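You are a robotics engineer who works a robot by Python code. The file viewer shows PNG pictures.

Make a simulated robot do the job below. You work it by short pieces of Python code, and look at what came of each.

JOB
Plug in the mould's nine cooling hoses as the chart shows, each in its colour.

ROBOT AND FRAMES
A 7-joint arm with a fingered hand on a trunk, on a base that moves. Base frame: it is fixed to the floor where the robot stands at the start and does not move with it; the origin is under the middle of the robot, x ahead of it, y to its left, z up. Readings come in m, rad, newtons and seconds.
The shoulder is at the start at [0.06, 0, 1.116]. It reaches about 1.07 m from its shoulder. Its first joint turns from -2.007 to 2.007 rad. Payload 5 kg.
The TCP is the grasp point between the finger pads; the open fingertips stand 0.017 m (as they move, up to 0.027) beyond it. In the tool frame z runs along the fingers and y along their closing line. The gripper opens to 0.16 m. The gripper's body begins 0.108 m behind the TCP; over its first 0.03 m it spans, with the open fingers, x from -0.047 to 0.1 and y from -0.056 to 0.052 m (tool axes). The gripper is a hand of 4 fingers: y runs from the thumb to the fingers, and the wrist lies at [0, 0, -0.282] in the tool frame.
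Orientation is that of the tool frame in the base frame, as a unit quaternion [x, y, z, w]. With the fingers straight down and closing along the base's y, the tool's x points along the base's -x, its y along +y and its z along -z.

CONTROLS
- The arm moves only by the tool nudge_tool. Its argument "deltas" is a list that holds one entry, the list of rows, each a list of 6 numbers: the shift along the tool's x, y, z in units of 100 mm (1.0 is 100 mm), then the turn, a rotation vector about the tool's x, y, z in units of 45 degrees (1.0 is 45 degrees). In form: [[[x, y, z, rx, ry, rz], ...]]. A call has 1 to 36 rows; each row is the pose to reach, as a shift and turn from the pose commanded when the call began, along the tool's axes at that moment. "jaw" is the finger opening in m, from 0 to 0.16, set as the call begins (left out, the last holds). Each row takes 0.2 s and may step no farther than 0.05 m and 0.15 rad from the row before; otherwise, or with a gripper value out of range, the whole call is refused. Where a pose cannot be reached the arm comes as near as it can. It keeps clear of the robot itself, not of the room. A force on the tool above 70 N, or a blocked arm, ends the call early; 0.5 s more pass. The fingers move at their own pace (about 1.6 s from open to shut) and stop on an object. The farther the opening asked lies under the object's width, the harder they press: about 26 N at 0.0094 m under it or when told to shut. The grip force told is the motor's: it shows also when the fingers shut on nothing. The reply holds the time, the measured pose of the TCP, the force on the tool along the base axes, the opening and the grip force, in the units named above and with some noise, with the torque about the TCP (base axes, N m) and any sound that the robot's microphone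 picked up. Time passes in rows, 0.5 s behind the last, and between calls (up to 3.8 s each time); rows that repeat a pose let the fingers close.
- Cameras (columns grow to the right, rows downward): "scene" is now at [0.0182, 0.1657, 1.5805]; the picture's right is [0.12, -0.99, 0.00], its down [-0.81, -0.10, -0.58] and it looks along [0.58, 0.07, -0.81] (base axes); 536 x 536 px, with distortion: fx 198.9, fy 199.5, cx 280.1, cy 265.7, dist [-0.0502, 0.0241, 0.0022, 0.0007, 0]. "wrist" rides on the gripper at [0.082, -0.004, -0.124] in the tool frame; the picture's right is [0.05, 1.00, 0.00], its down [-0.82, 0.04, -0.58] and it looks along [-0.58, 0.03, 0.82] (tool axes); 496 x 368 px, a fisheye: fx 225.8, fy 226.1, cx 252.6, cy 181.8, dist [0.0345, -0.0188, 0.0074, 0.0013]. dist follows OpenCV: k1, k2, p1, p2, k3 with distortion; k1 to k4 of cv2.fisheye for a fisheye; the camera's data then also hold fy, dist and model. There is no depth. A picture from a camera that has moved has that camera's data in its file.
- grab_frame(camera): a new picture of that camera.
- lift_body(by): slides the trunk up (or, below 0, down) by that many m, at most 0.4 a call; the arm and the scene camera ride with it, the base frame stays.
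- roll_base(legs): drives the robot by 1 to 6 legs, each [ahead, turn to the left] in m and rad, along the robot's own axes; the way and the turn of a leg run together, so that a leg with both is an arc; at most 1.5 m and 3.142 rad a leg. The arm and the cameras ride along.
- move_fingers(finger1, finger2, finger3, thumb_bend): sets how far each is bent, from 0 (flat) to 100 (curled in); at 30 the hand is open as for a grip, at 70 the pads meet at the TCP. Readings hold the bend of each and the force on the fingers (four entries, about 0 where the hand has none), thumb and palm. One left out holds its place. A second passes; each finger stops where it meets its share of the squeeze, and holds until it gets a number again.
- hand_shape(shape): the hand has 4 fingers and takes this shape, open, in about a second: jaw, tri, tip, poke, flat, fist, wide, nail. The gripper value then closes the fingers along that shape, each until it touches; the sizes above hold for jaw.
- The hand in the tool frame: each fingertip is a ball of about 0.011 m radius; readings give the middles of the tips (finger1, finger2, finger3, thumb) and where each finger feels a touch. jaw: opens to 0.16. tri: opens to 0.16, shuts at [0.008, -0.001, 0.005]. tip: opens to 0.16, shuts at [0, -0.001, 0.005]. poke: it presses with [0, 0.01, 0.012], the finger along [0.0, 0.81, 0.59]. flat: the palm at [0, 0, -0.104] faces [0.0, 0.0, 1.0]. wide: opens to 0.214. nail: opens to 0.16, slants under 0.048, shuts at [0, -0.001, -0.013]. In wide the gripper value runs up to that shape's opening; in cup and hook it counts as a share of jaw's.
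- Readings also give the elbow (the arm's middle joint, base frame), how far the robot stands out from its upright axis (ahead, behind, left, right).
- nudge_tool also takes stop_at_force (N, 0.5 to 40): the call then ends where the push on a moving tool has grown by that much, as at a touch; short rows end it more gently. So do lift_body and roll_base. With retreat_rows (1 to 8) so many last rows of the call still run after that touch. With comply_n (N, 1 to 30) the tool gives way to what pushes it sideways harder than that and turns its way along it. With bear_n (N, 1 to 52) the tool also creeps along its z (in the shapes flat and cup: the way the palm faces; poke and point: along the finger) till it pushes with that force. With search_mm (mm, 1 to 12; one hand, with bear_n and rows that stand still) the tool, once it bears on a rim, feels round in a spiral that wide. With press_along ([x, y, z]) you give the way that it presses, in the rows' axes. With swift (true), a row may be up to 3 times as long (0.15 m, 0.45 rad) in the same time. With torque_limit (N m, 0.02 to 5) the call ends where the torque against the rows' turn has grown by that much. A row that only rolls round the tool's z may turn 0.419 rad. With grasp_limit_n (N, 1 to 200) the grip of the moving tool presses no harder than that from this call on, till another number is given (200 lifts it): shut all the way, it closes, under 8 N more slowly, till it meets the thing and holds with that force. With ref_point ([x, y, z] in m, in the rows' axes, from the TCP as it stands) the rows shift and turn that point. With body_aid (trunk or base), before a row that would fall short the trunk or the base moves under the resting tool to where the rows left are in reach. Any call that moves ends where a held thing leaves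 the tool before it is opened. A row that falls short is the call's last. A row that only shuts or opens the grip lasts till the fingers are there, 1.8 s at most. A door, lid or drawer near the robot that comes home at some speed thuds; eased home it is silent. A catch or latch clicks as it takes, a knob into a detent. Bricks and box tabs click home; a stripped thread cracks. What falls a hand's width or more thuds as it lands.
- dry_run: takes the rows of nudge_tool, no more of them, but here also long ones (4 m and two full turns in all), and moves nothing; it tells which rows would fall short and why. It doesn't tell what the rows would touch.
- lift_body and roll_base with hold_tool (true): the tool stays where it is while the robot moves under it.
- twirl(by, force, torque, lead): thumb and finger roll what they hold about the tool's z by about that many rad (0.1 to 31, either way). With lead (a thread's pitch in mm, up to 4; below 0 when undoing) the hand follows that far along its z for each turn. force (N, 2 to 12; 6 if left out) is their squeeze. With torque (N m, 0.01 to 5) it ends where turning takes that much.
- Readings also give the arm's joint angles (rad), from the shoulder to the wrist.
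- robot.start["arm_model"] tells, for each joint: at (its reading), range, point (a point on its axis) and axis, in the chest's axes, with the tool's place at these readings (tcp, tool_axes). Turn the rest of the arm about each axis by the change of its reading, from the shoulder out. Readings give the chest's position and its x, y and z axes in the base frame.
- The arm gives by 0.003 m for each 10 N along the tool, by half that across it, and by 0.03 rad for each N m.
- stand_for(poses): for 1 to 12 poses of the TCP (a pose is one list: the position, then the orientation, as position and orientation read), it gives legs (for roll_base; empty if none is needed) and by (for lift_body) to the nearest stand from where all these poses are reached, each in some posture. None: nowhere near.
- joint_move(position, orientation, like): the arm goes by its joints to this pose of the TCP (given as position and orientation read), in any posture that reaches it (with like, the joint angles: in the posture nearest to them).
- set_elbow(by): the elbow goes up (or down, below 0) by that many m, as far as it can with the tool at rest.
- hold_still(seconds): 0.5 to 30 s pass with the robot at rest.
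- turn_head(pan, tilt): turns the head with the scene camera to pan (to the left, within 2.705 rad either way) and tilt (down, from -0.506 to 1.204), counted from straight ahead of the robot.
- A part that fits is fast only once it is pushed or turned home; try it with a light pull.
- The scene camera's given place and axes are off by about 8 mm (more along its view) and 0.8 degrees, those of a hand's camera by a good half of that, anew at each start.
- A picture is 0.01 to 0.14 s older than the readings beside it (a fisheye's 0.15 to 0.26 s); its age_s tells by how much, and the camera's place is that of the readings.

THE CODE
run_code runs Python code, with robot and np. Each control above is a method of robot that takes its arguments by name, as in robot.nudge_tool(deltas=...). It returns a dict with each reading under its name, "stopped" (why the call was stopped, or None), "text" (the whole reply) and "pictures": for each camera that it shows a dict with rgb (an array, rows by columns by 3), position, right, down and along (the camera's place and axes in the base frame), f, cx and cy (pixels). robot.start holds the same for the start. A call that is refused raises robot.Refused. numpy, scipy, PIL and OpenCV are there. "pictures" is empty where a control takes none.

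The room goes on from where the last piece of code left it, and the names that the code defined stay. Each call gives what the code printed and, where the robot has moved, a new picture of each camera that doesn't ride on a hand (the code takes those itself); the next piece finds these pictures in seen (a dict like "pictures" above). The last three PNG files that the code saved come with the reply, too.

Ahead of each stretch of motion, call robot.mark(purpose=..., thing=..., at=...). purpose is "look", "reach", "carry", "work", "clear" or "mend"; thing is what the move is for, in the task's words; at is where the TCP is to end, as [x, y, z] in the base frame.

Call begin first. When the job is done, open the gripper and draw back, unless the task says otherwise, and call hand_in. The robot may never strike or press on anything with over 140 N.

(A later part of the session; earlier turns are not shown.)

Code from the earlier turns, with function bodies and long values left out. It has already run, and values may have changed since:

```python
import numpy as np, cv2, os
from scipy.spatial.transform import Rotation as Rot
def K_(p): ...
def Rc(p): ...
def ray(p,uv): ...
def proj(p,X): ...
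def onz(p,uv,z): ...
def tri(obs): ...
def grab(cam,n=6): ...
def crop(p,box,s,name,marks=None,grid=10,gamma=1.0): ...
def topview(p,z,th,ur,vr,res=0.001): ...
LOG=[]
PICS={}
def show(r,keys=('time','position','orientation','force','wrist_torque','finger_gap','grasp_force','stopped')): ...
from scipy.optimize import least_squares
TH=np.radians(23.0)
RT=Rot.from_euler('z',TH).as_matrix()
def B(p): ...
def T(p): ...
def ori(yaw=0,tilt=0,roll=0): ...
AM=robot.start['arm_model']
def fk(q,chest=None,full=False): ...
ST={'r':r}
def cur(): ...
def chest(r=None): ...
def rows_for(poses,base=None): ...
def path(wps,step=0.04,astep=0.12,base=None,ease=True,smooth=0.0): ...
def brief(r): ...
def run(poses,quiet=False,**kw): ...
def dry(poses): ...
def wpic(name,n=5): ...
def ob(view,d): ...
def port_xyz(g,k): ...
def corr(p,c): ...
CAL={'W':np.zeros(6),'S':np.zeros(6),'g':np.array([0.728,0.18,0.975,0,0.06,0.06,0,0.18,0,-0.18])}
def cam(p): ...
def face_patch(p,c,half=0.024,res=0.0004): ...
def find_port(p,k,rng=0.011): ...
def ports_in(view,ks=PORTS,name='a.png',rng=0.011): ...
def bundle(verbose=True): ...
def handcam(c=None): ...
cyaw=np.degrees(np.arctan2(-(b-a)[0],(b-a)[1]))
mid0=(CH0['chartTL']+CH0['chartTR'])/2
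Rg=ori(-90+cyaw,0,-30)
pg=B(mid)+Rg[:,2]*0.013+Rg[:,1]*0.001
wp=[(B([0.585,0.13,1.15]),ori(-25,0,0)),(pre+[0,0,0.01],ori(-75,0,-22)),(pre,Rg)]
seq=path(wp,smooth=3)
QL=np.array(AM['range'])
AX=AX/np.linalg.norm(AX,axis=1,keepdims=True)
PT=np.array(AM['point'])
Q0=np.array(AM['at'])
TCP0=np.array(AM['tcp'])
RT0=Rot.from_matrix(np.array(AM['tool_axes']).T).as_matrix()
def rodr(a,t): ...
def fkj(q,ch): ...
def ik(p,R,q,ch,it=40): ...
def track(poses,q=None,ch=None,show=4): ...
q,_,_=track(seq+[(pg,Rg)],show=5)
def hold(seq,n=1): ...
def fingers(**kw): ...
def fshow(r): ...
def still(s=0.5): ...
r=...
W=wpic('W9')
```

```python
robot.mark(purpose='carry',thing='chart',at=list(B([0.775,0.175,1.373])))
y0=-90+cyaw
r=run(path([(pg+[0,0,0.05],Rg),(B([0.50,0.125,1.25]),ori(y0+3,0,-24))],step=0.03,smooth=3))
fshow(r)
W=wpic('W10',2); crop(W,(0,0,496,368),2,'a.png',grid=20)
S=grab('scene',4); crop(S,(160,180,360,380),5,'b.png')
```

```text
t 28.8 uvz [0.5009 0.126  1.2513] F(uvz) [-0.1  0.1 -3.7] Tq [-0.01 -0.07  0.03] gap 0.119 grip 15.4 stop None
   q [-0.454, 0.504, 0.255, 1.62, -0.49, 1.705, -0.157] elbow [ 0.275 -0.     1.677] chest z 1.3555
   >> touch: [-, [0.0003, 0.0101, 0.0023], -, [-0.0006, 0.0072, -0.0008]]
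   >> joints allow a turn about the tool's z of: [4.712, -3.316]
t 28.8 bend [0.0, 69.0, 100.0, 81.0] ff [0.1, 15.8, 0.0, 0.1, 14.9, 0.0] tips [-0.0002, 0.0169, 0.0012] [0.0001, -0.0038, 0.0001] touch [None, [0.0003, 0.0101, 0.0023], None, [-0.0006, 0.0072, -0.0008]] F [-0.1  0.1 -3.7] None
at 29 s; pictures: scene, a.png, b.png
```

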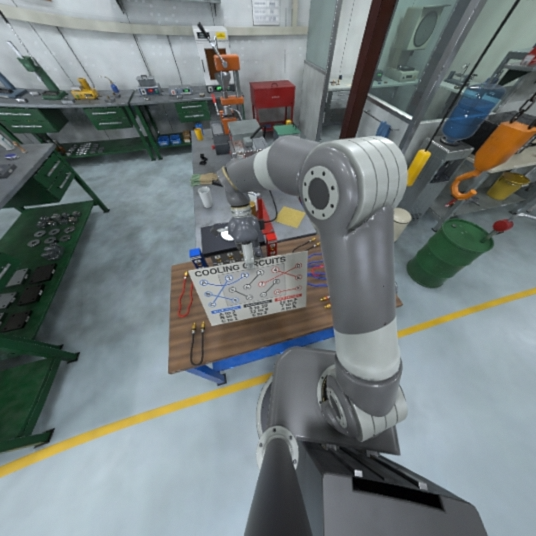

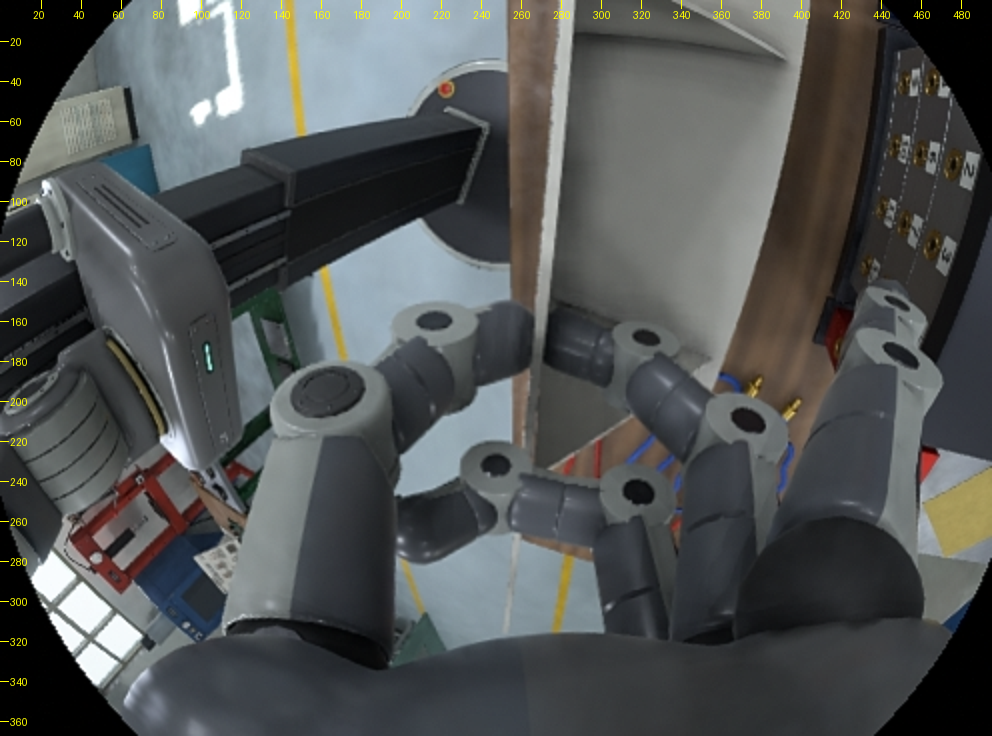

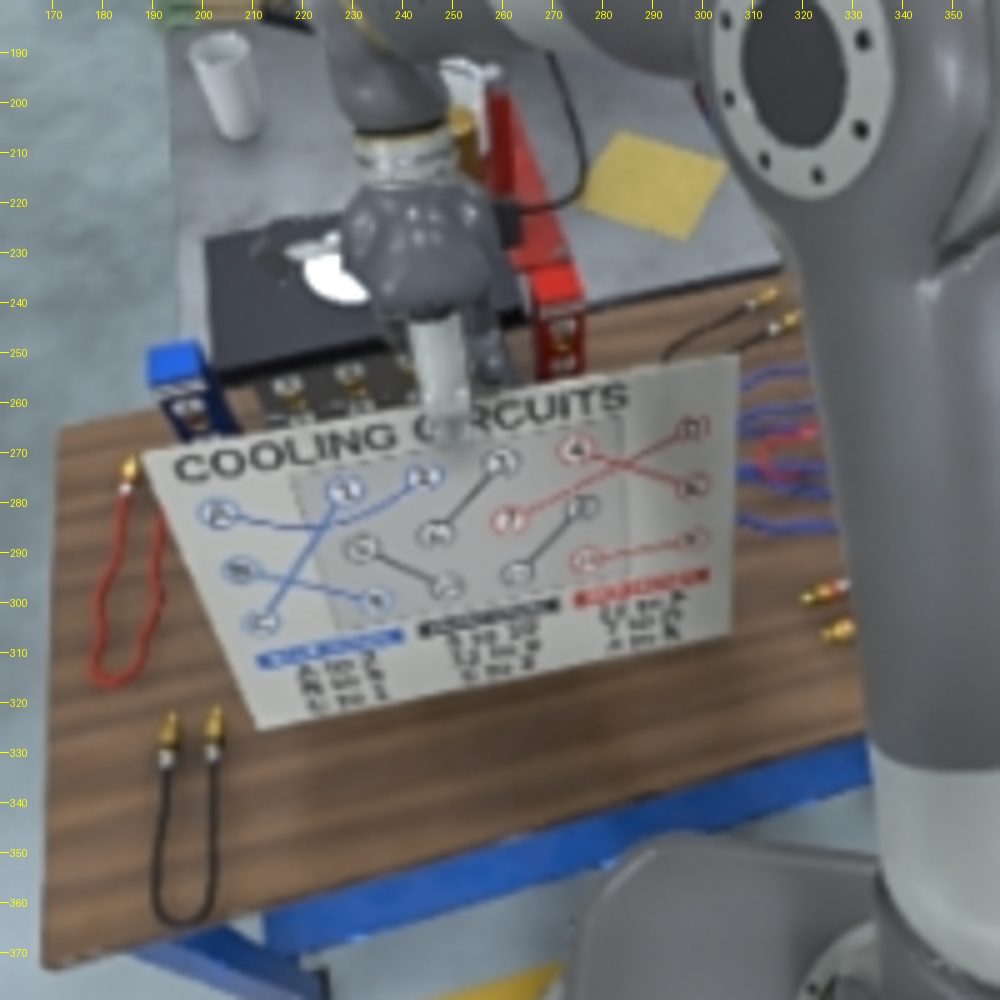

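```python
# chart model: origin at the middle of the top edge, x toward its back, y left, z up (as it stands)
CM={'TL':[0,0.212,0],'TR':[0,-0.212,0],'BL':[-0.152,0.212,-0.263],'BR':[-0.152,-0.212,-0.263],'FL':[0.042,0.212,-0.265],'FR':[0.042,-0.212,-0.265]}
def fit_chart(p,obs,x0):
    def res(x):
        R=Rot.from_rotvec(x[3:]).as_matrix()
        return np.concatenate([proj(p,x[:3]+R@np.array(CM[k]))-uv for k,uv in obs.items()])
    s=least_squares(res,x0); return s.x[:3],Rot.from_rotvec(s.x[3:]).as_matrix(),s.fun
c,Rch,e=fit_chart(cam(PICS['S2']),{'TL':(201.4,283),'TR':(302.4,267.6),'BR':(304.4,322.6),'BL':(217.6,339)},np.r_[B(mid0),0,0,0.3]); print(T(c),Rot.from_matrix(RT.T@Rch).as_euler('zyx',degrees=True),e)
c,Rch,e=fit_chart(cam(S),{'TL':(187,269.6),'TR':(307.6,250),'BL':(210.8,325.4),'BR':(305.6,306.2)},np.r_[B([0.51,0.125,1.26]),0,0,0.3]); print(T(c),Rot.from_matrix(RT.T@Rch).as_euler('zyx',degrees=True),e)
tp,tR=cur(); cin=tR.T@(c-tp); Rin=tR.T@Rch; print(cin)
def chart_pts(p,R,n=8):
    out=[]
    for a_,b_ in [('BL','BR'),('FL','FR'),('BL','FL'),('BR','FR'),('TL','BL'),('TR','BR'),('TL','TR')]:
        for t in np.linspace(0,1,n): out.append(np.array(CM[a_])*(1-t)+np.array(CM[b_])*t)
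    return T(p+(np.array([0,0.008,-0.011])+np.array(out)@Rin.T)@R.T)
def boxd(Pn,lo,hi): return np.linalg.norm(np.maximum(np.maximum(np.array(lo)-Pn,Pn-np.array(hi)),0),axis=1).min()
s=[(B([0.48,0.13,1.38]),ori(y0+187*0.10,0,-14)),(B([0.53,0.15,1.46]),ori(y0+187*0.35,0,-12)),(B([0.6,0.17,1.46]),ori(y0+187*0.7,0,-22)),(B([0.70,0.175,1.43]),ori(90,0,-34)),(B([0.772,0.175,1.40]),ori(90,0,-35))]
seq=path(s,smooth=3,step=0.035,astep=0.11)
for i,(p,R) in enumerate(seq):
    Pn=chart_pts(p,R); print(i,T(p).round(2),'mould %.3f'%boxd(Pn,[0.72,-0.04,0.85],[0.9,0.39,1.12]),'min u %.2f'%Pn[:,0].min(),'low %.3f'%Pn[:,2].min())
print(dry(seq)['text'])
print(chart_pts(*seq[-1],n=2)[:4])
```

```text
[0.5382 0.1206 1.1157] [-5.2513 -0.0115  0.282 ] [ 0.0311  0.0805  0.0192 -0.0987 -0.0305  0.0753 -0.0274 -0.0569]
[0.51   0.1264 1.2626] [ -4.2047 -12.0206  -0.9282] [ 0.0452  0.1176  0.0232 -0.1447 -0.0466 -0.1021 -0.0386  0.1308]
[ 0.0011  0.0038 -0.014 ]
0 [0.5  0.13 1.26] mould 0.100 min u 0.41 low 0.976
1 [0.49 0.13 1.29] mould 0.104 min u 0.42 low 1.002
2 [0.49 0.13 1.32] mould 0.088 min u 0.42 low 1.034
3 [0.48 0.13 1.36] mould 0.067 min u 0.41 low 1.065
4 [0.48 0.13 1.38] mould 0.058 min u 0.40 low 1.089
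5 [0.49 0.13 1.39] mould 0.057 min u 0.39 low 1.101
6 [0.5  0.14 1.4 ] mould 0.058 min u 0.38 low 1.112
7 [0.5  0.14 1.42] mould 0.059 min u 0.37 low 1.123
8 [0.51 0.14 1.43] mould 0.059 min u 0.36 low 1.133
9 [0.52 0.14 1.44] mould 0.058 min u 0.35 low 1.144
10 [0.52 0.15 1.45] mould 0.055 min u 0.34 low 1.154
11 [0.53 0.15 1.46] mould 0.051 min u 0.34 low 1.163
12 [0.54 0.15 1.46] mould 0.050 min u 0.34 low 1.165
13 [0.54 0.15 1.46] mould 0.052 min u 0.34 low 1.164
14 [0.55 0.16 1.46] mould 0.053 min u 0.34 low 1.163
15 [0.56 0.16 1.46] mould 0.055 min u 0.35 low 1.163
16 [0.56 0.16 1.46] mould 0.054 min u 0.35 low 1.164
17 [0.57 0.16 1.46] mould 0.055 min u 0.35 low 1.164
18 [0.58 0.16 1.46] mould 0.056 min u 0.35 low 1.166
19 [0.58 0.16 1.46] mould 0.056 min u 0.35 low 1.167
20 [0.59 0.17 1.46] mould 0.056 min u 0.35 low 1.170
21 [0.6  0.17 1.46] mould 0.056 min u 0.35 low 1.172
22 [0.6  0.17 1.46] mould 0.055 min u 0.37 low 1.172
23 [0.61 0.17 1.46] mould 0.055 min u 0.39 low 1.170
24 [0.62 0.17 1.45] mould 0.053 min u 0.41 low 1.167
25 [0.64 0.17 1.45] mould 0.052 min u 0.44 low 1.165
26 [0.65 0.17 1.45] mould 0.049 min u 0.47 low 1.163
27 [0.66 0.17 1.44] mould 0.046 min u 0.50 low 1.163
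28 [0.67 0.17 1.44] mould 0.044 min u 0.53 low 1.162
29 [0.68 0.17 1.44] mould 0.044 min u 0.56 low 1.163
30 [0.69 0.17 1.43] mould 0.044 min u 0.60 low 1.164
31 [0.71 0.17 1.43] mould 0.042 min u 0.64 low 1.162
32 [0.74 0.17 1.42] mould 0.032 min u 0.67 low 1.152
33 [0.76 0.18 1.4 ] mould 0.021 min u 0.70 low 1.141
34 [0.77 0.17 1.4 ] mould 0.018 min u 0.71 low 1.138
would fall short: row 32 (row 32: joint 6 at its end (1 is at the shoulder); short by 0.014 m and 4.608 rad; another posture of the arm reaches the last pose; with body_aid the robot looks for a place from which the rows are in reach)
fingertips at the last pose, as now bent (base frame): [[0.55, 0.391, 1.342], [0.63, 0.458, 1.39], [0.622, 0.487, 1.458], [0.644, 0.464, 1.403]]
[[ 0.9064 -0.0358  1.1378]
 [ 0.9064  0.3881  1.1397]
 [ 0.7124 -0.0358  1.1393]
 [ 0.7124  0.3882  1.1411]]
at 29 s; pictures: scene
```

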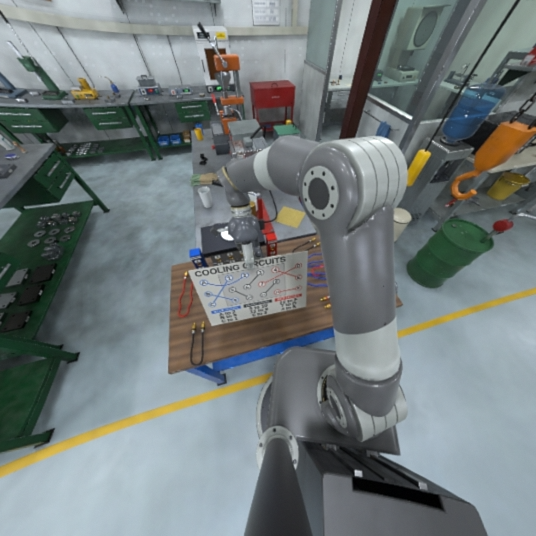

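```python
def rows_for(poses,base=None):
    p0,R0=base or ST['cmd']; out=[]; prev=np.zeros(3)
    for p,R in poses:
        rv=Rot.from_matrix(R0.T@R).as_rotvec(); a=np.linalg.norm(rv)
        if a>1e-6:
            c=[rv/a*(a+2*np.pi*k) for k in (-1,0,1)]; rv=min(c,key=lambda x:np.linalg.norm(x-prev))
        prev=rv
        out.append(list(R0.T@(p-p0)/0.1)+list(rv/(np.pi/4)))
    return [[float(x) for x in o] for o in out]
s[-1]=(B([0.778,0.175,1.40]),ori(90,0,-36))
seq=path(s,smooth=3,step=0.035,astep=0.11)
t=dry(seq)['text']; print(len(seq),t)
if t.startswith('every'):
    r=run(hold(seq)); fshow(r)
    W=wpic('W11',2); crop(W,(0,0,496,368),2,'a.png',grid=20)
    S=grab('scene',4); crop(S,(140,130,340,330),5,'b.png')
```

```text
35 every row is in reach
fingertips at the last pose, as now bent (base frame): [[0.557, 0.394, 1.34], [0.635, 0.46, 1.39], [0.626, 0.489, 1.458], [0.65, 0.466, 1.403]]
t 36.9 uvz [0.7774 0.1748 1.4013] F(uvz) [ 0.2 -0.6 -2.6] Tq [-0.    0.12  0.  ] gap 0.1186 grip 16.5 stop None
   q [-0.276, 0.515, 0.688, 1.386, -1.023, 0.997, -2.637] elbow [ 0.273 -0.027  1.677] chest z 1.3559
   >> touch: [-, [0.0002, 0.0112, 0.0024], -, [-0.0001, 0.0074, -0.0024]]
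   >> joints allow a turn about the tool's z of: [6.283, -0.349]
t 36.9 bend [0.0, 68.0, 100.0, 81.0] ff [0.0, 17.1, 0.1, 0.0, 15.9, 0.0] tips [-0.0004, 0.0185, 0.0002] [0.0001, -0.0038, 0.0001] touch [None, [0.0002, 0.0112, 0.0024], None, [-0.0001, 0.0074, -0.0024]] F [ 0.2 -0.6 -2.6] None
at 37 s; pictures: scene, a.png, b.png
```

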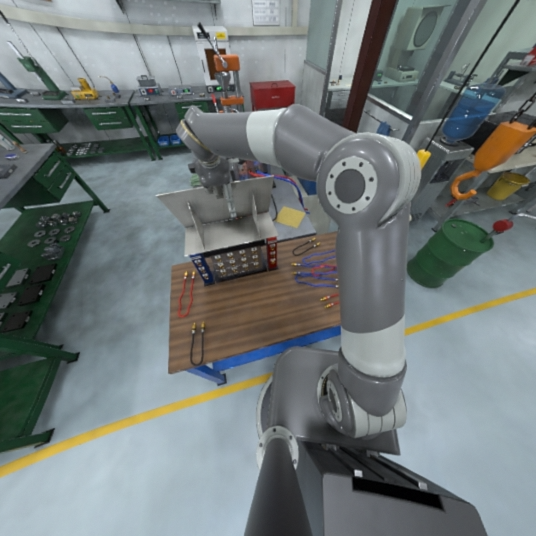

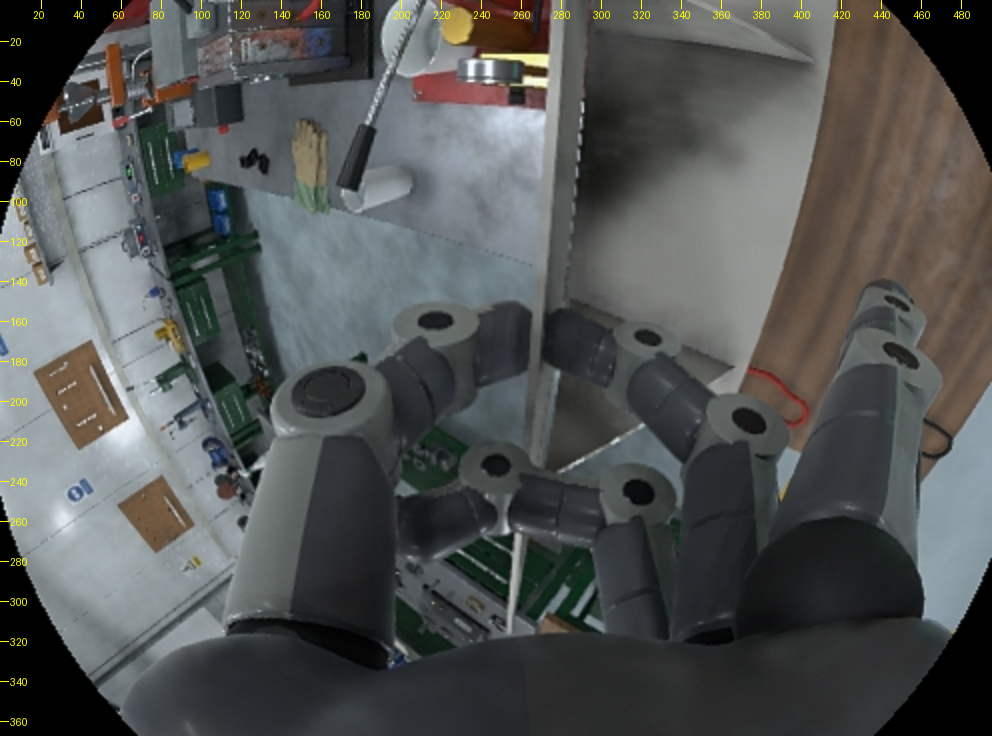

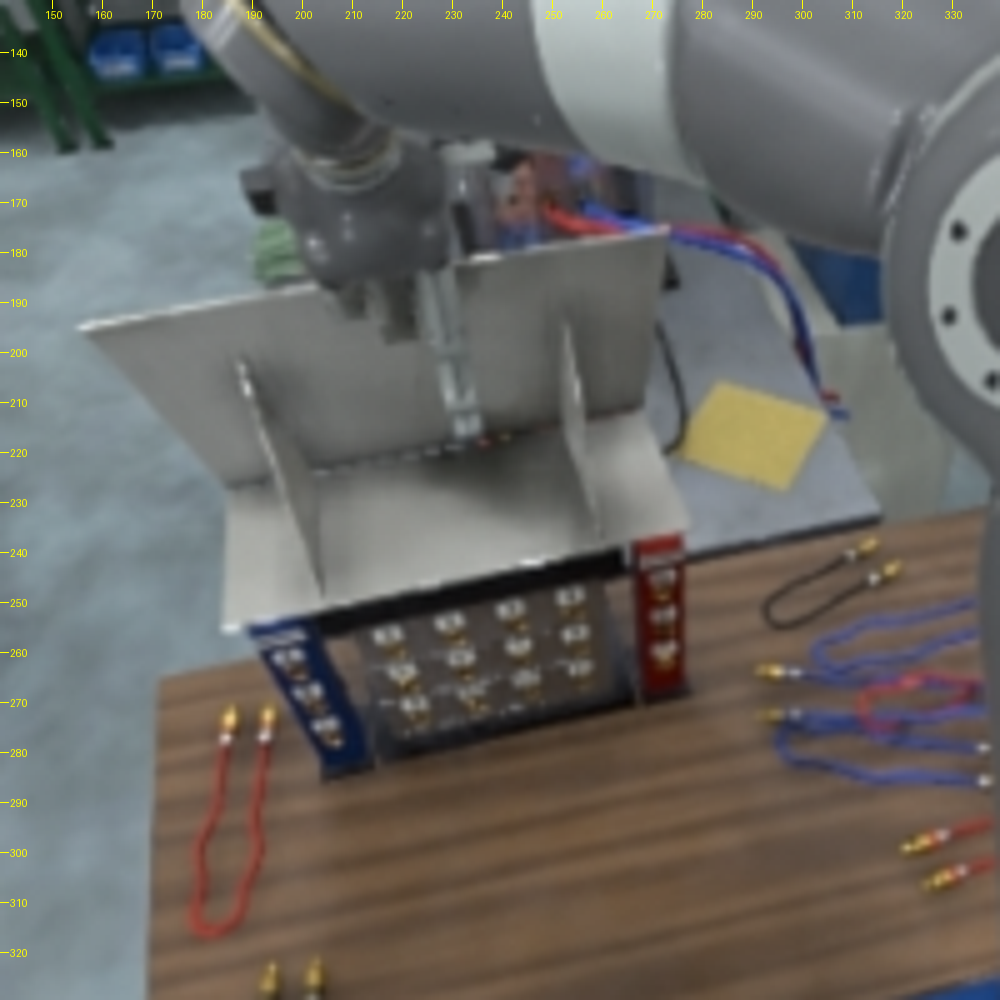

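```python
c,Rch,e=fit_chart(cam(S),{'TR':(155.2,195.2),'TL':(273.2,175),'FR':(183.6,256),'FL':(277,235),'BR':(184.6,226.8),'BL':(267.6,211.6)},np.r_[B([0.77,0.175,1.41]),0,0,np.pi+0.4]); print(T(c),Rot.from_matrix(RT.T@Rch).as_euler('ZYX',degrees=True),e)
for k in CM: print(k,T(c+Rch@np.array(CM[k])))
```

```text
[0.7667 0.1812 1.4043] [-179.9179   -4.5571    0.3887] [-0.1725 -0.1548 -0.2224  0.4471  0.1331 -0.6428  0.6652  0.1245 -0.197   0.5938 -0.14   -0.3737]
TL [ 0.7672 -0.0308  1.4057]
TR [0.7663 0.3932 1.4029]
BL [ 0.8978 -0.0324  1.1315]
BR [0.8969 0.3916 1.1286]
FL [ 0.7042 -0.0327  1.1449]
FR [0.7034 0.3913 1.142 ]
at 37 s; pictures: none, as the robot has not moved
```

```python
r=run(path([(B([0.775,0.172,1.388]),ori(90,0,-40)),(B([0.775,0.172,1.366]),ori(90,0,-37))],step=0.005,astep=0.03,ease=False),stop_at_force=3.5); fshow(r)
S=grab('scene',4); crop(S,(140,130,340,330),5,'b.png')
W=wpic('W12',2); crop(W,(0,0,496,368),2,'a.png',grid=20)
```

```text
(ended 0.0122 m, 0.028 rad off the last row)
t 38.7 uvz [0.7757 0.1724 1.3782] F(uvz) [-1.5 -0.1  0.2] Tq [ 0.06  0.05 -0.05] gap 0.1185 grip 16.4 stop stopped in row 7: the force on the tool changed by as much as was asked; the commanded pose now lies on the row's line, as far along as the tool got
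   q [-0.274, 0.496, 0.663, 1.487, -1.059, 0.871, -2.508] elbow [ 0.266 -0.026  1.68 ] chest z 1.3558
   >> touch: [-, [0.0004, 0.0112, 0.002], -, [0.0003, 0.0059, -0.002]]
   >> joints allow a turn about the tool's z of: [6.283, -0.524]
   >> stopped in row 7: the force on the tool changed by as much as was asked; the commanded pose now lies on the row's line, as far along as the tool got
t 38.7 bend [0.0, 68.0, 100.0, 81.0] ff [0.1, 16.9, 0.0, 0.0, 16.1, 0.0] tips [-0.0004, 0.0185, 0.0002] [0.0001, -0.0038, 0.0001] touch [None, [0.0004, 0.0112, 0.002], None, [0.0003, 0.0059, -0.002]] F [-1.5 -0.1  0.2] stopped in row 7: the force on the tool changed by as much as was asked; the commanded pose now lies on the row's line, as far along as the tool got
at 39 s; pictures: scene, b.png, a.png
```

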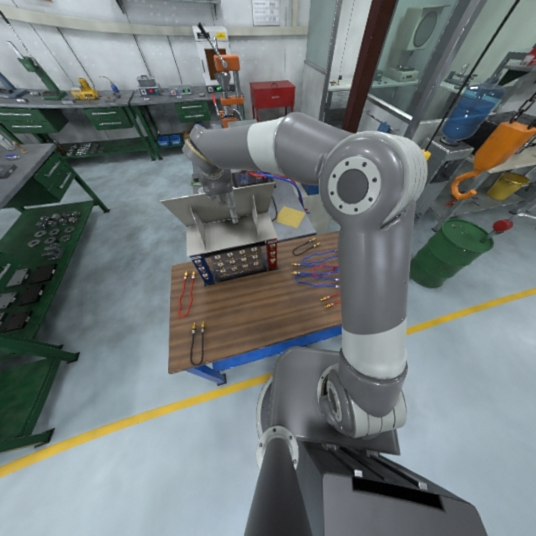

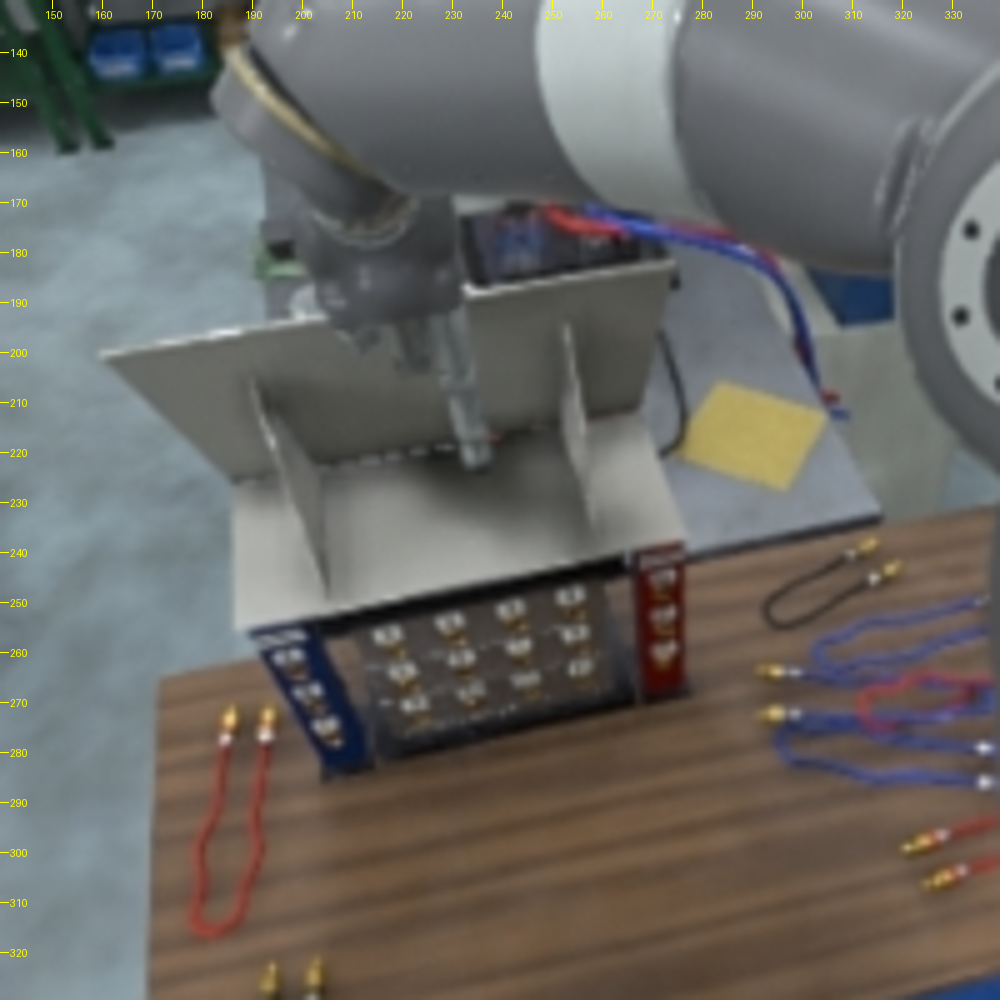

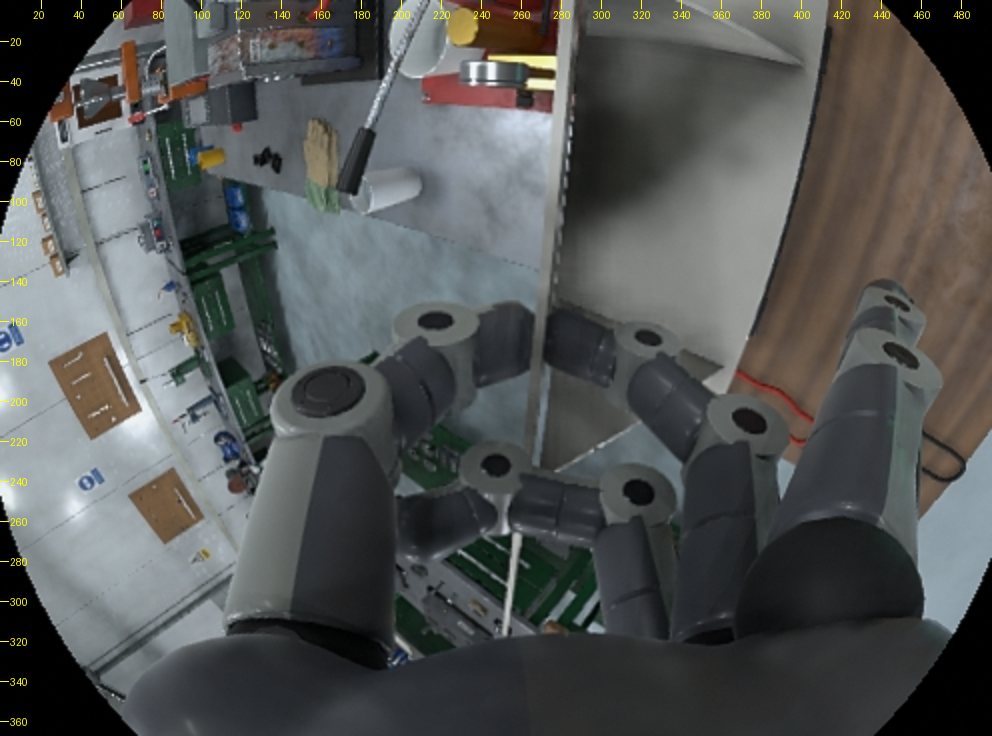

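```python
robot.mark(purpose='clear',thing='chart',at=list(B([0.74,0.172,1.43])))
CHART_TOP_POSE=cur()
r=fingers(finger2=61,thumb_bend=62)
W=wpic('W13',2); crop(W,(0,0,496,368),2,'a.png',grid=20)
S=grab('scene',4); crop(S,(140,130,340,330),5,'b.png')
```

```text
t 39.8 bend [0.0, 61.0, 100.0, 62.0] ff [0.0, 0.0, 0.0, 0.1, 0.0, 0.0] tips [-0.0002, 0.0277, 0.0055] [0.0002, -0.0293, 0.0047] touch None F [ 0.1  0.2 -0.4] None
at 40 s; pictures: scene, a.png, b.png
```

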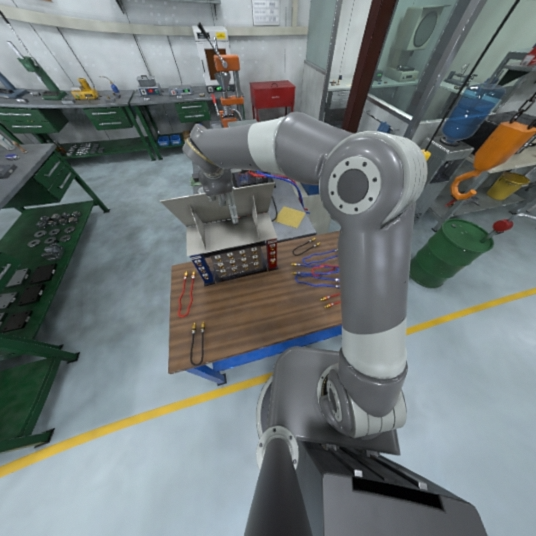

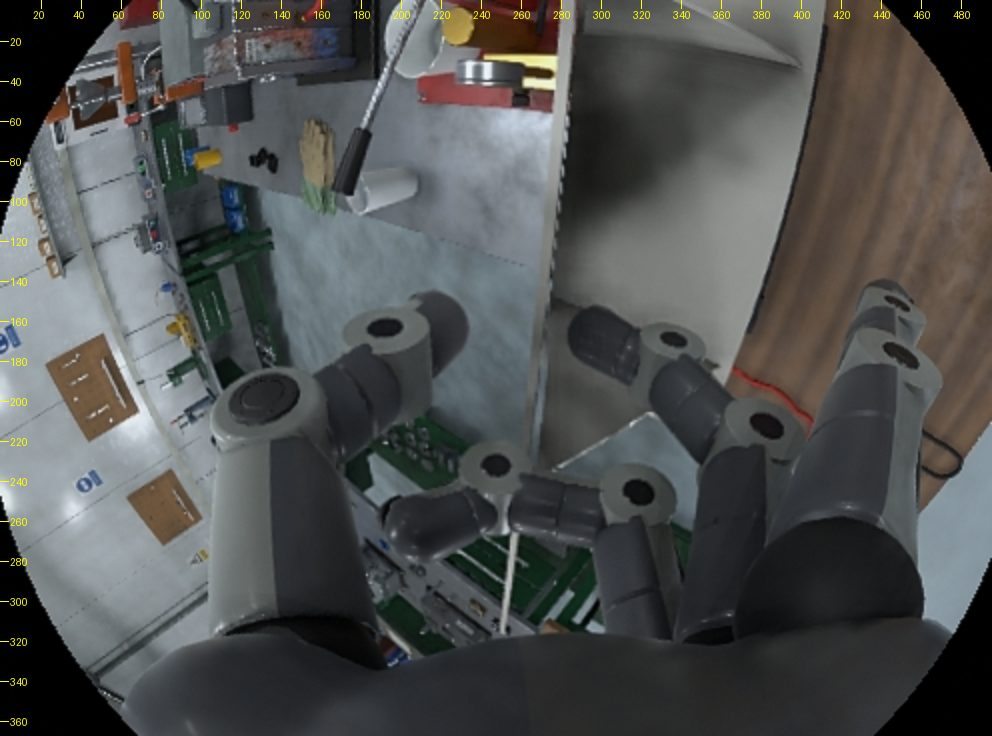

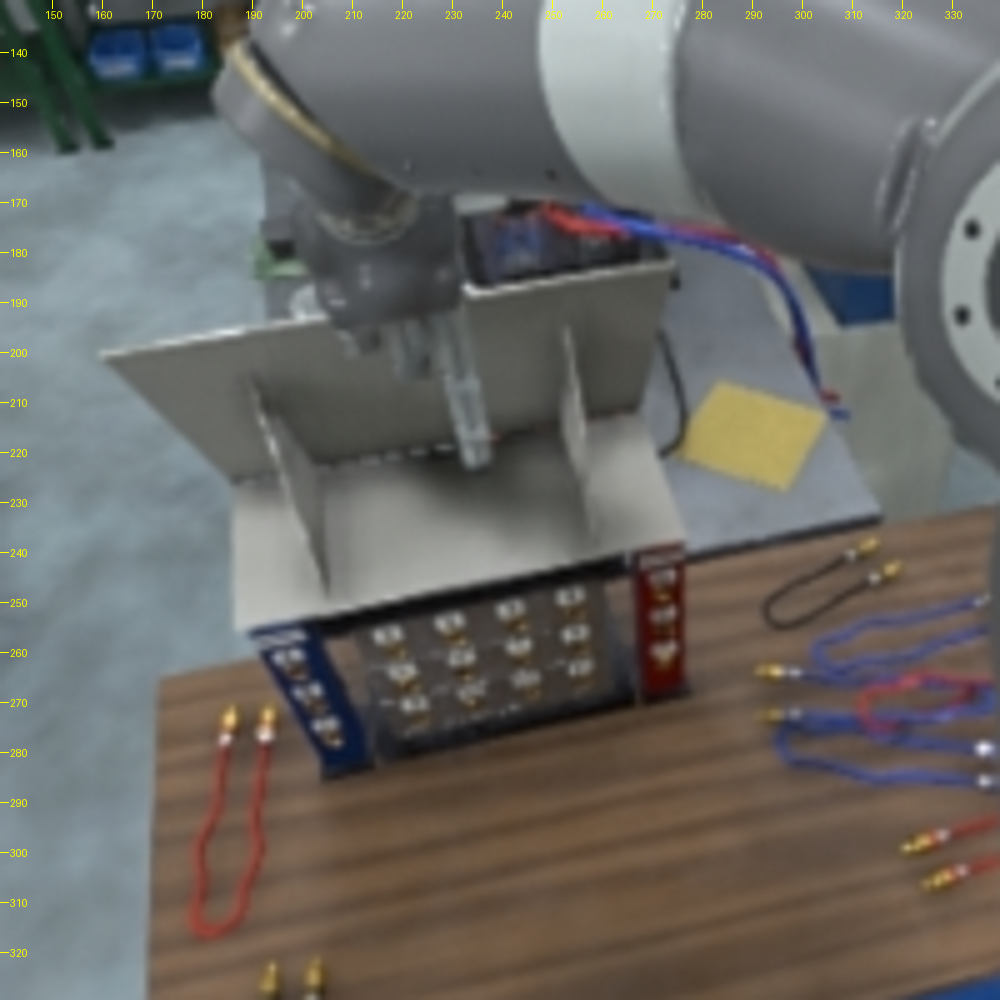

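```python
ZP=0.859
W4=corr(PICS['W4'],CAL['W']+CAL['dv']['W4'])
topview(W4,ZP,TH,(0.44,0.60),(-0.40,-0.18),res=0.00015).save('a.png')
a=topview(W4,ZP,TH,(0.36,0.92),(-0.62,-0.08),res=0.00045); a.save('b.png')
PL={'r1a':(0.419,-0.236,90),'r1b':(0.4636,-0.234,90),'b1a':(0.507,-0.328,-115),'b1b':(0.547,-0.346,-115),'r2a':(0.612,-0.458,-100),'b2a':(0.7095,-0.445,-90),'b3a':(0.658,-0.135,68),'k2a':(0.826,-0.324,-70),'k1b':(0.409,-0.51,-180),'k3b':(0.478,0.411,0),'r3a':(0.81,0.488,-3)}
qn=np.array([-0.3,0.8,0.3,1.5,-0.5,0.8,-1.4])
for zc in [1.356,1.2]:
    ch=(np.array([0,0,zc]),np.eye(3))
    base=(B([0.62,0.1,1.05]),ori(0,45)); q0,_,_,_=ik(*base,qn,ch,200); print('chest',zc,q0.round(2))
    for k,(u,v,y) in PL.items():
        for yy in ([y,y-360] if y>0 else [y]):
            sq=path([(B([(u+0.55)/2,(v+0.1)/2,1.05]),ori(yy/3,35)),(B([u,v,1.0]),ori(yy*2/3,40)),(B([u,v,0.95]),ori(yy,43)),(B([u,v,0.865]),ori(yy,43))],base=base)
            q,w,o=track(sq,q0,ch,show=0); print(k,yy,q.round(2),'worst %.3f'%w,'elbow',T(o[-1][1][3]).round(2))
```

```text
chest 1.356 [-1.33  0.83 -0.64  2.27  0.11 -0.63 -0.73]
r1a 90 [-0.11  1.48 -0.71  1.54 -1.29 -1.77 -1.12] worst 0.000 elbow [ 0.42 -0.16  1.36]
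r1a -270 [-0.34  1.78 -1.09  1.54  0.83  2.33  0.58] worst 0.000 elbow [ 0.43 -0.08  1.26]
r1b 90 [-0.1   1.48 -0.67  1.43 -1.32 -1.76 -1.01] worst 0.000 elbow [ 0.42 -0.16  1.36]
r1b -270 [-0.36  1.82 -1.15  1.43  0.87  2.41  0.65] worst 0.000 elbow [ 0.42 -0.07  1.24]
b1a -115 [-0.84  1.63 -0.93  1.53  0.39  0.78 -0.13] worst 0.000 elbow [0.42 0.11 1.31]
b1b -115 [-0.75  1.66 -0.95  1.36  0.3   0.87 -0.12] worst 0.000 elbow [0.43 0.08 1.3 ]
r2a -100 [-0.47  1.63 -0.85  1.14  0.05  0.66 -0.15] worst 0.000 elbow [ 0.44 -0.03  1.31]
b2a -90 [-0.37  1.69 -0.79  0.8  -0.14  0.78 -0.19] worst 0.000 elbow [ 0.44 -0.06  1.28]
b3a 68 [-0.2   1.42 -0.45  1.3  -1.25 -1.42 -0.65] worst 0.000 elbow [ 0.43 -0.12  1.38]
b3a -292 [ 0.61  1.58  0.81  1.3  -0.45  0.81  2.69] worst 0.038 elbow [ 0.28 -0.34  1.33]
k2a -70 [-0.44  1.74 -0.73  0.58 -0.25  0.77 -0.29] worst 0.000 elbow [ 0.43 -0.03  1.26]
k1b -180 [ 0.23  1.9  -1.14  0.2  -0.04  2.1   0.1 ] worst 0.001 elbow [ 0.33 -0.26  1.21]
k3b 0 [-1.95  1.35 -0.54  1.72  1.63 -0.26 -1.63] worst 0.000 elbow [0.08 0.36 1.41]
r3a -3 [-1.28  1.8  -0.68  0.35 -0.2   0.7  -0.52] worst 0.047 elbow [0.32 0.21 1.2 ]
chest 1.2 [-1.59  0.45 -0.96  2.31 -0.31 -0.23 -0.71]
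r1a 90 [-0.06  1.06 -0.65  1.75 -1.62 -1.72 -1.03] worst 0.000 elbow [ 0.38 -0.16  1.36]
r1a -270 [-0.41  1.52 -1.22  1.75  0.42  2.57  0.36] worst 0.000 elbow [ 0.44 -0.06  1.21]
r1b 90 [-0.06  1.07 -0.59  1.65 -1.62 -1.73 -0.92] worst 0.000 elbow [ 0.38 -0.16  1.36]
r1b -270 [-0.43  1.56 -1.26  1.65  0.41  2.68  0.39] worst 0.000 elbow [ 0.44 -0.05  1.19]
b1a -115 [-0.88  1.28 -0.98  1.74  0.14  0.82 -0.18] worst 0.000 elbow [0.41 0.12 1.29]
b1b -115 [-0.8   1.31 -0.97  1.58  0.08  0.91 -0.18] worst 0.000 elbow [0.42 0.09 1.28]
r2a -100 [-0.51  1.29 -0.83  1.38 -0.11  0.69 -0.25] worst 0.000 elbow [ 0.43 -0.01  1.28]
b2a -90 [-0.43  1.33 -0.72  1.11 -0.27  0.77 -0.28] worst 0.000 elbow [ 0.44 -0.04  1.26]
b3a 68 [-0.1   1.04 -0.28  1.53 -1.59 -1.33 -0.54] worst 0.000 elbow [ 0.39 -0.14  1.36]
b3a -292 [0.47 1.1  0.53 1.53 0.15 0.9  2.41] worst 0.022 elbow [ 0.3  -0.29  1.35]
k2a -70 [-0.51  1.34 -0.6   0.97 -0.4   0.72 -0.34] worst 0.000 elbow [ 0.44 -0.01  1.26]
k1b -180 [-0.06  1.55 -1.08  0.85 -0.08  1.95 -0.08] worst 0.000 elbow [ 0.41 -0.19  1.19]
k3b 0 [-1.95  0.96 -0.56  1.93 -1.37  0.31  0.87] worst 0.000 elbow [0.08 0.31 1.39]
r3a -3 [-1.26  1.54 -0.5   0.45 -0.39  0.84 -0.68] worst 0.000 elbow [0.32 0.26 1.18]
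at 40 s; pictures: a.png, b.png
```

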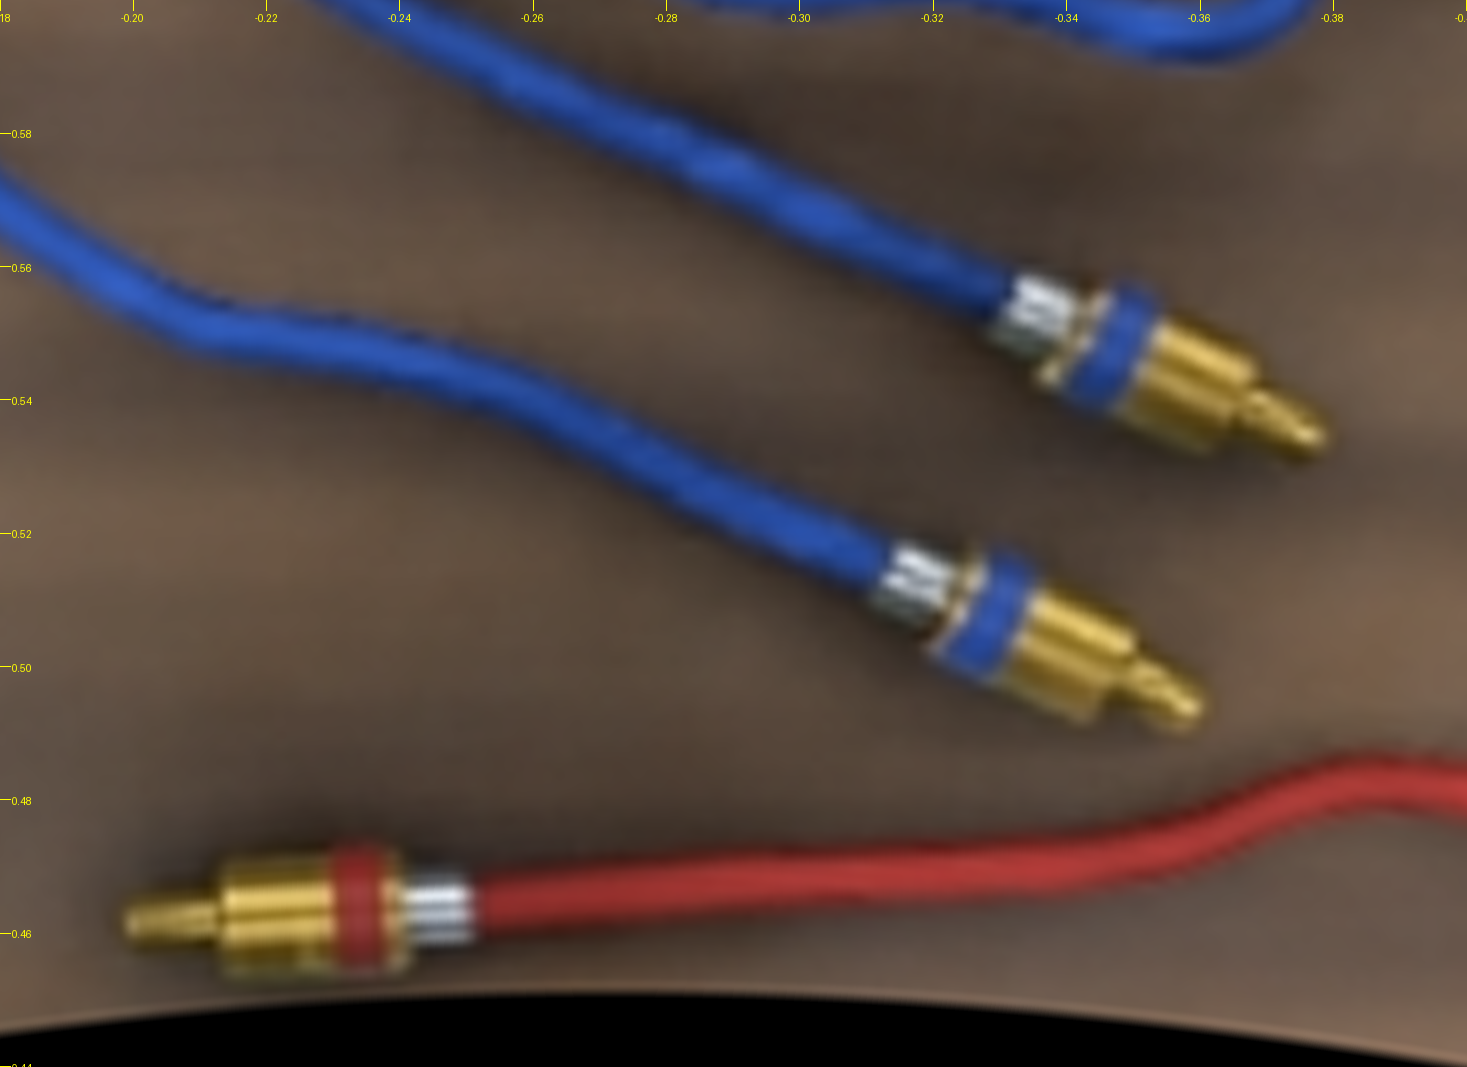

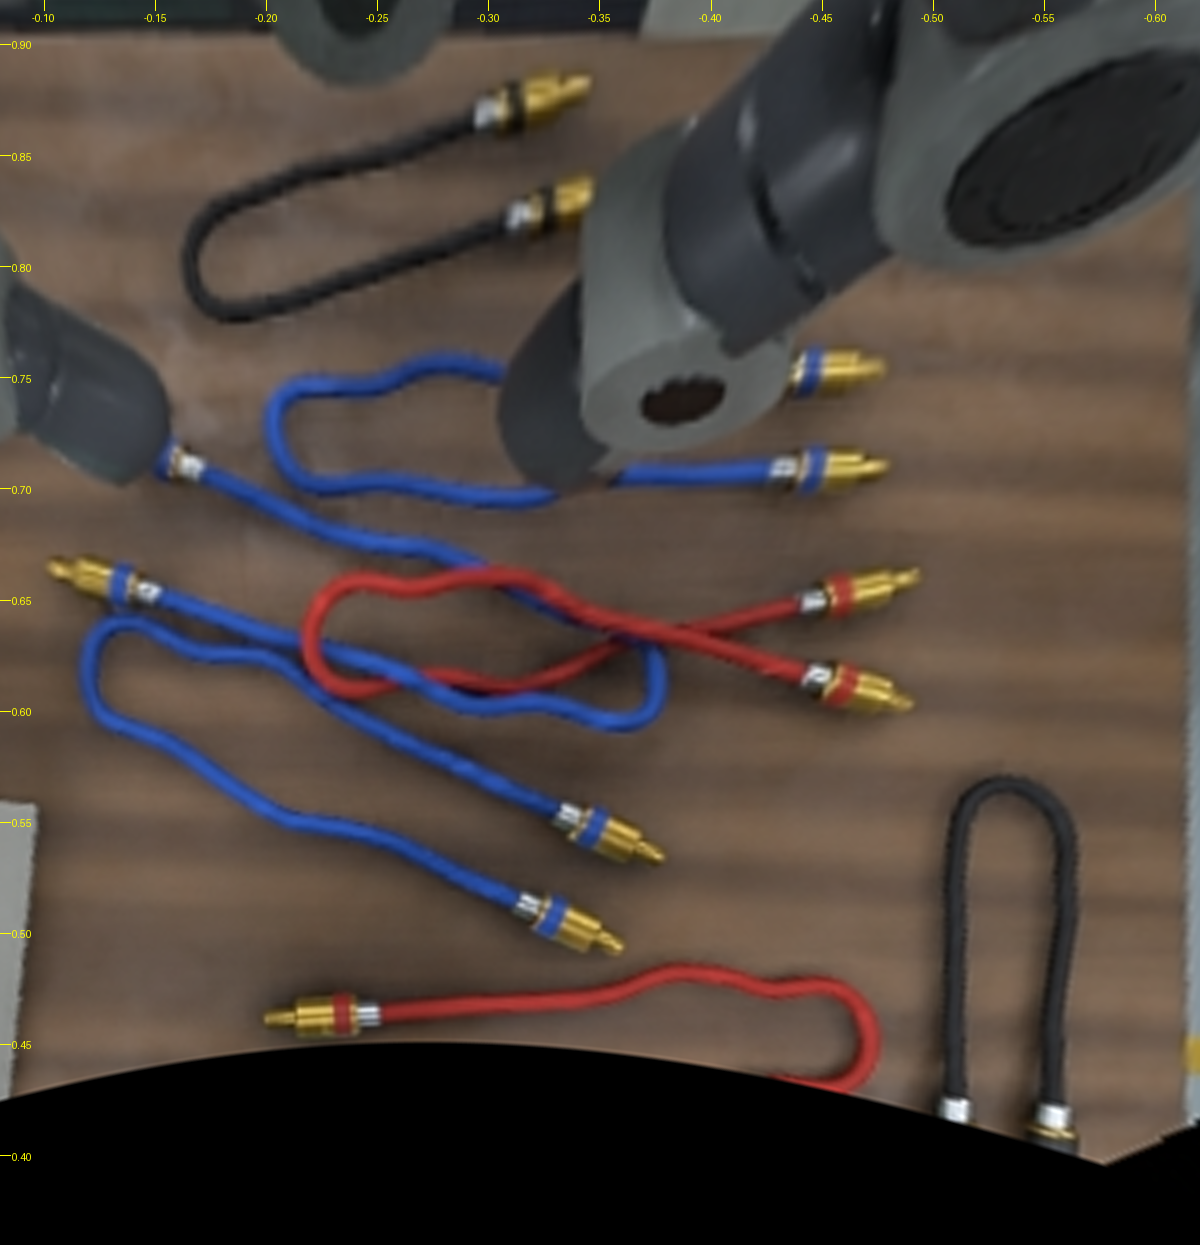

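```python
tp,tR=cur(); ST['cmd']=(tp,tR)
r=run(path([(tp-tR[:,2]*0.06,tR),(B([0.56,0.05,1.40]),ori(70,15,-20)),(B([0.50,-0.05,1.32]),ori(60,25,-5))],smooth=3))
robot.mark(purpose='reach',thing='red hose',at=list(B([0.463,-0.236,0.865])))
r=robot.lift_body(by=-0.15); ST['r']=r; ST['cmd']=cur(); brief(r)
q=np.array(r['joint angles']); ch=chest()
hov=(B([0.463,-0.25,0.94]),ori(92,43,3))
sq=path([hov]); q1,w,_=track(sq,show=3); print(w, dry(sq)['text'])
qb,ep,er,_=ik(*hov,[-0.06,1.07,-0.59,1.65,-1.62,-1.73,-0.92],ch,100); print(qb,ep,er)
for t in np.linspace(0,1,8):
    p,R,_,P_=fkj(q*(1-t)+qb*t,ch); print(T(p).round(2),T(R[:,2]).round(2),T(P_[3]).round(2))
```

```text
t 43.9 uvz [ 0.4997 -0.051   1.3215] F(uvz) [-0.3 -0.7  0. ] Tq [ 0.03 -0.    0.01] gap 0.1445 grip 0.1 stop None
   q [1.264, 0.853, 1.855, 2.138, -0.96, 1.155, -2.513] elbow [ 0.064 -0.309  1.619] chest z 1.3565
   >> joints allow a turn about the tool's z of: [6.283, -0.524]
t 46.2 uvz [ 0.4989 -0.0506  1.173 ] F(uvz) [ 0.   0.5 -0.6] Tq [-0.04 -0.02 -0.04] gap 0.1445 grip 0.0 stop None
   q [1.264, 0.848, 1.857, 2.136, -0.956, 1.157, -2.515] elbow [ 0.068 -0.308  1.47 ] chest z 1.2064
0 [ 0.5  -0.06  1.16] [ 1.27  0.89  1.82  2.14 -0.97  1.16 -2.57] elb [ 0.06 -0.32  1.46] err 0.000 0.00
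3 [ 0.48 -0.14  1.07] [ 1.26  1.21  1.62  2.05 -1.12  1.34 -3.  ] elb [ 0.06 -0.39  1.34] err 0.000 0.00
6 [ 0.47 -0.21  0.98] [ 1.26  1.82  1.74  1.81 -1.73  1.95 -3.  ] elb [ 0.05 -0.41  1.18] err 0.009 0.48
8 [ 0.46 -0.25  0.94] [ 1.26  1.84  1.67  1.64 -1.73  2.02 -3.  ] elb [ 0.06 -0.41  1.16] err 0.013 0.76
0.24173152281876206 would fall short: row 5, 6, 7, 8, 9 (row 5: joint 7 at its end (1 is at the shoulder); short by 0.016 m and 0.035 rad; another posture of the arm reaches the last pose; with body_aid the robot looks for a place from which the rows are in reach)
fingertips at the last pose, as now bent (base frame): [[0.423, -0.131, 0.936], [0.496, -0.057, 0.935], [0.555, -0.049, 0.995], [0.549, -0.033, 0.934]]
[-0.0515  0.9703 -0.6072  1.6061 -1.687  -1.8686 -0.7489] 5.6081865121250754e-05 0.00010511880422109916
[ 0.5  -0.05  1.17] [ 0.28  0.32 -0.9 ] [ 0.07 -0.31  1.47]
[ 0.61 -0.1   1.11] [ 0.49  0.28 -0.83] [ 0.12 -0.31  1.46]
[ 0.69 -0.15  1.04] [ 0.64  0.22 -0.73] [ 0.18 -0.31  1.44]
[ 0.72 -0.19  0.98] [ 0.73  0.23 -0.64] [ 0.23 -0.3   1.43]
[ 0.71 -0.2   0.93] [ 0.74  0.34 -0.57] [ 0.27 -0.27  1.41]
[ 0.66 -0.2   0.9 ] [ 0.62  0.52 -0.59] [ 0.31 -0.24  1.4 ]
[ 0.57 -0.21  0.9 ] [ 0.34  0.67 -0.66] [ 0.34 -0.2   1.4 ]
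[ 0.46 -0.25  0.94] [-0.06  0.68 -0.73] [ 0.37 -0.16  1.4 ]
at 46 s; pictures: scene
```

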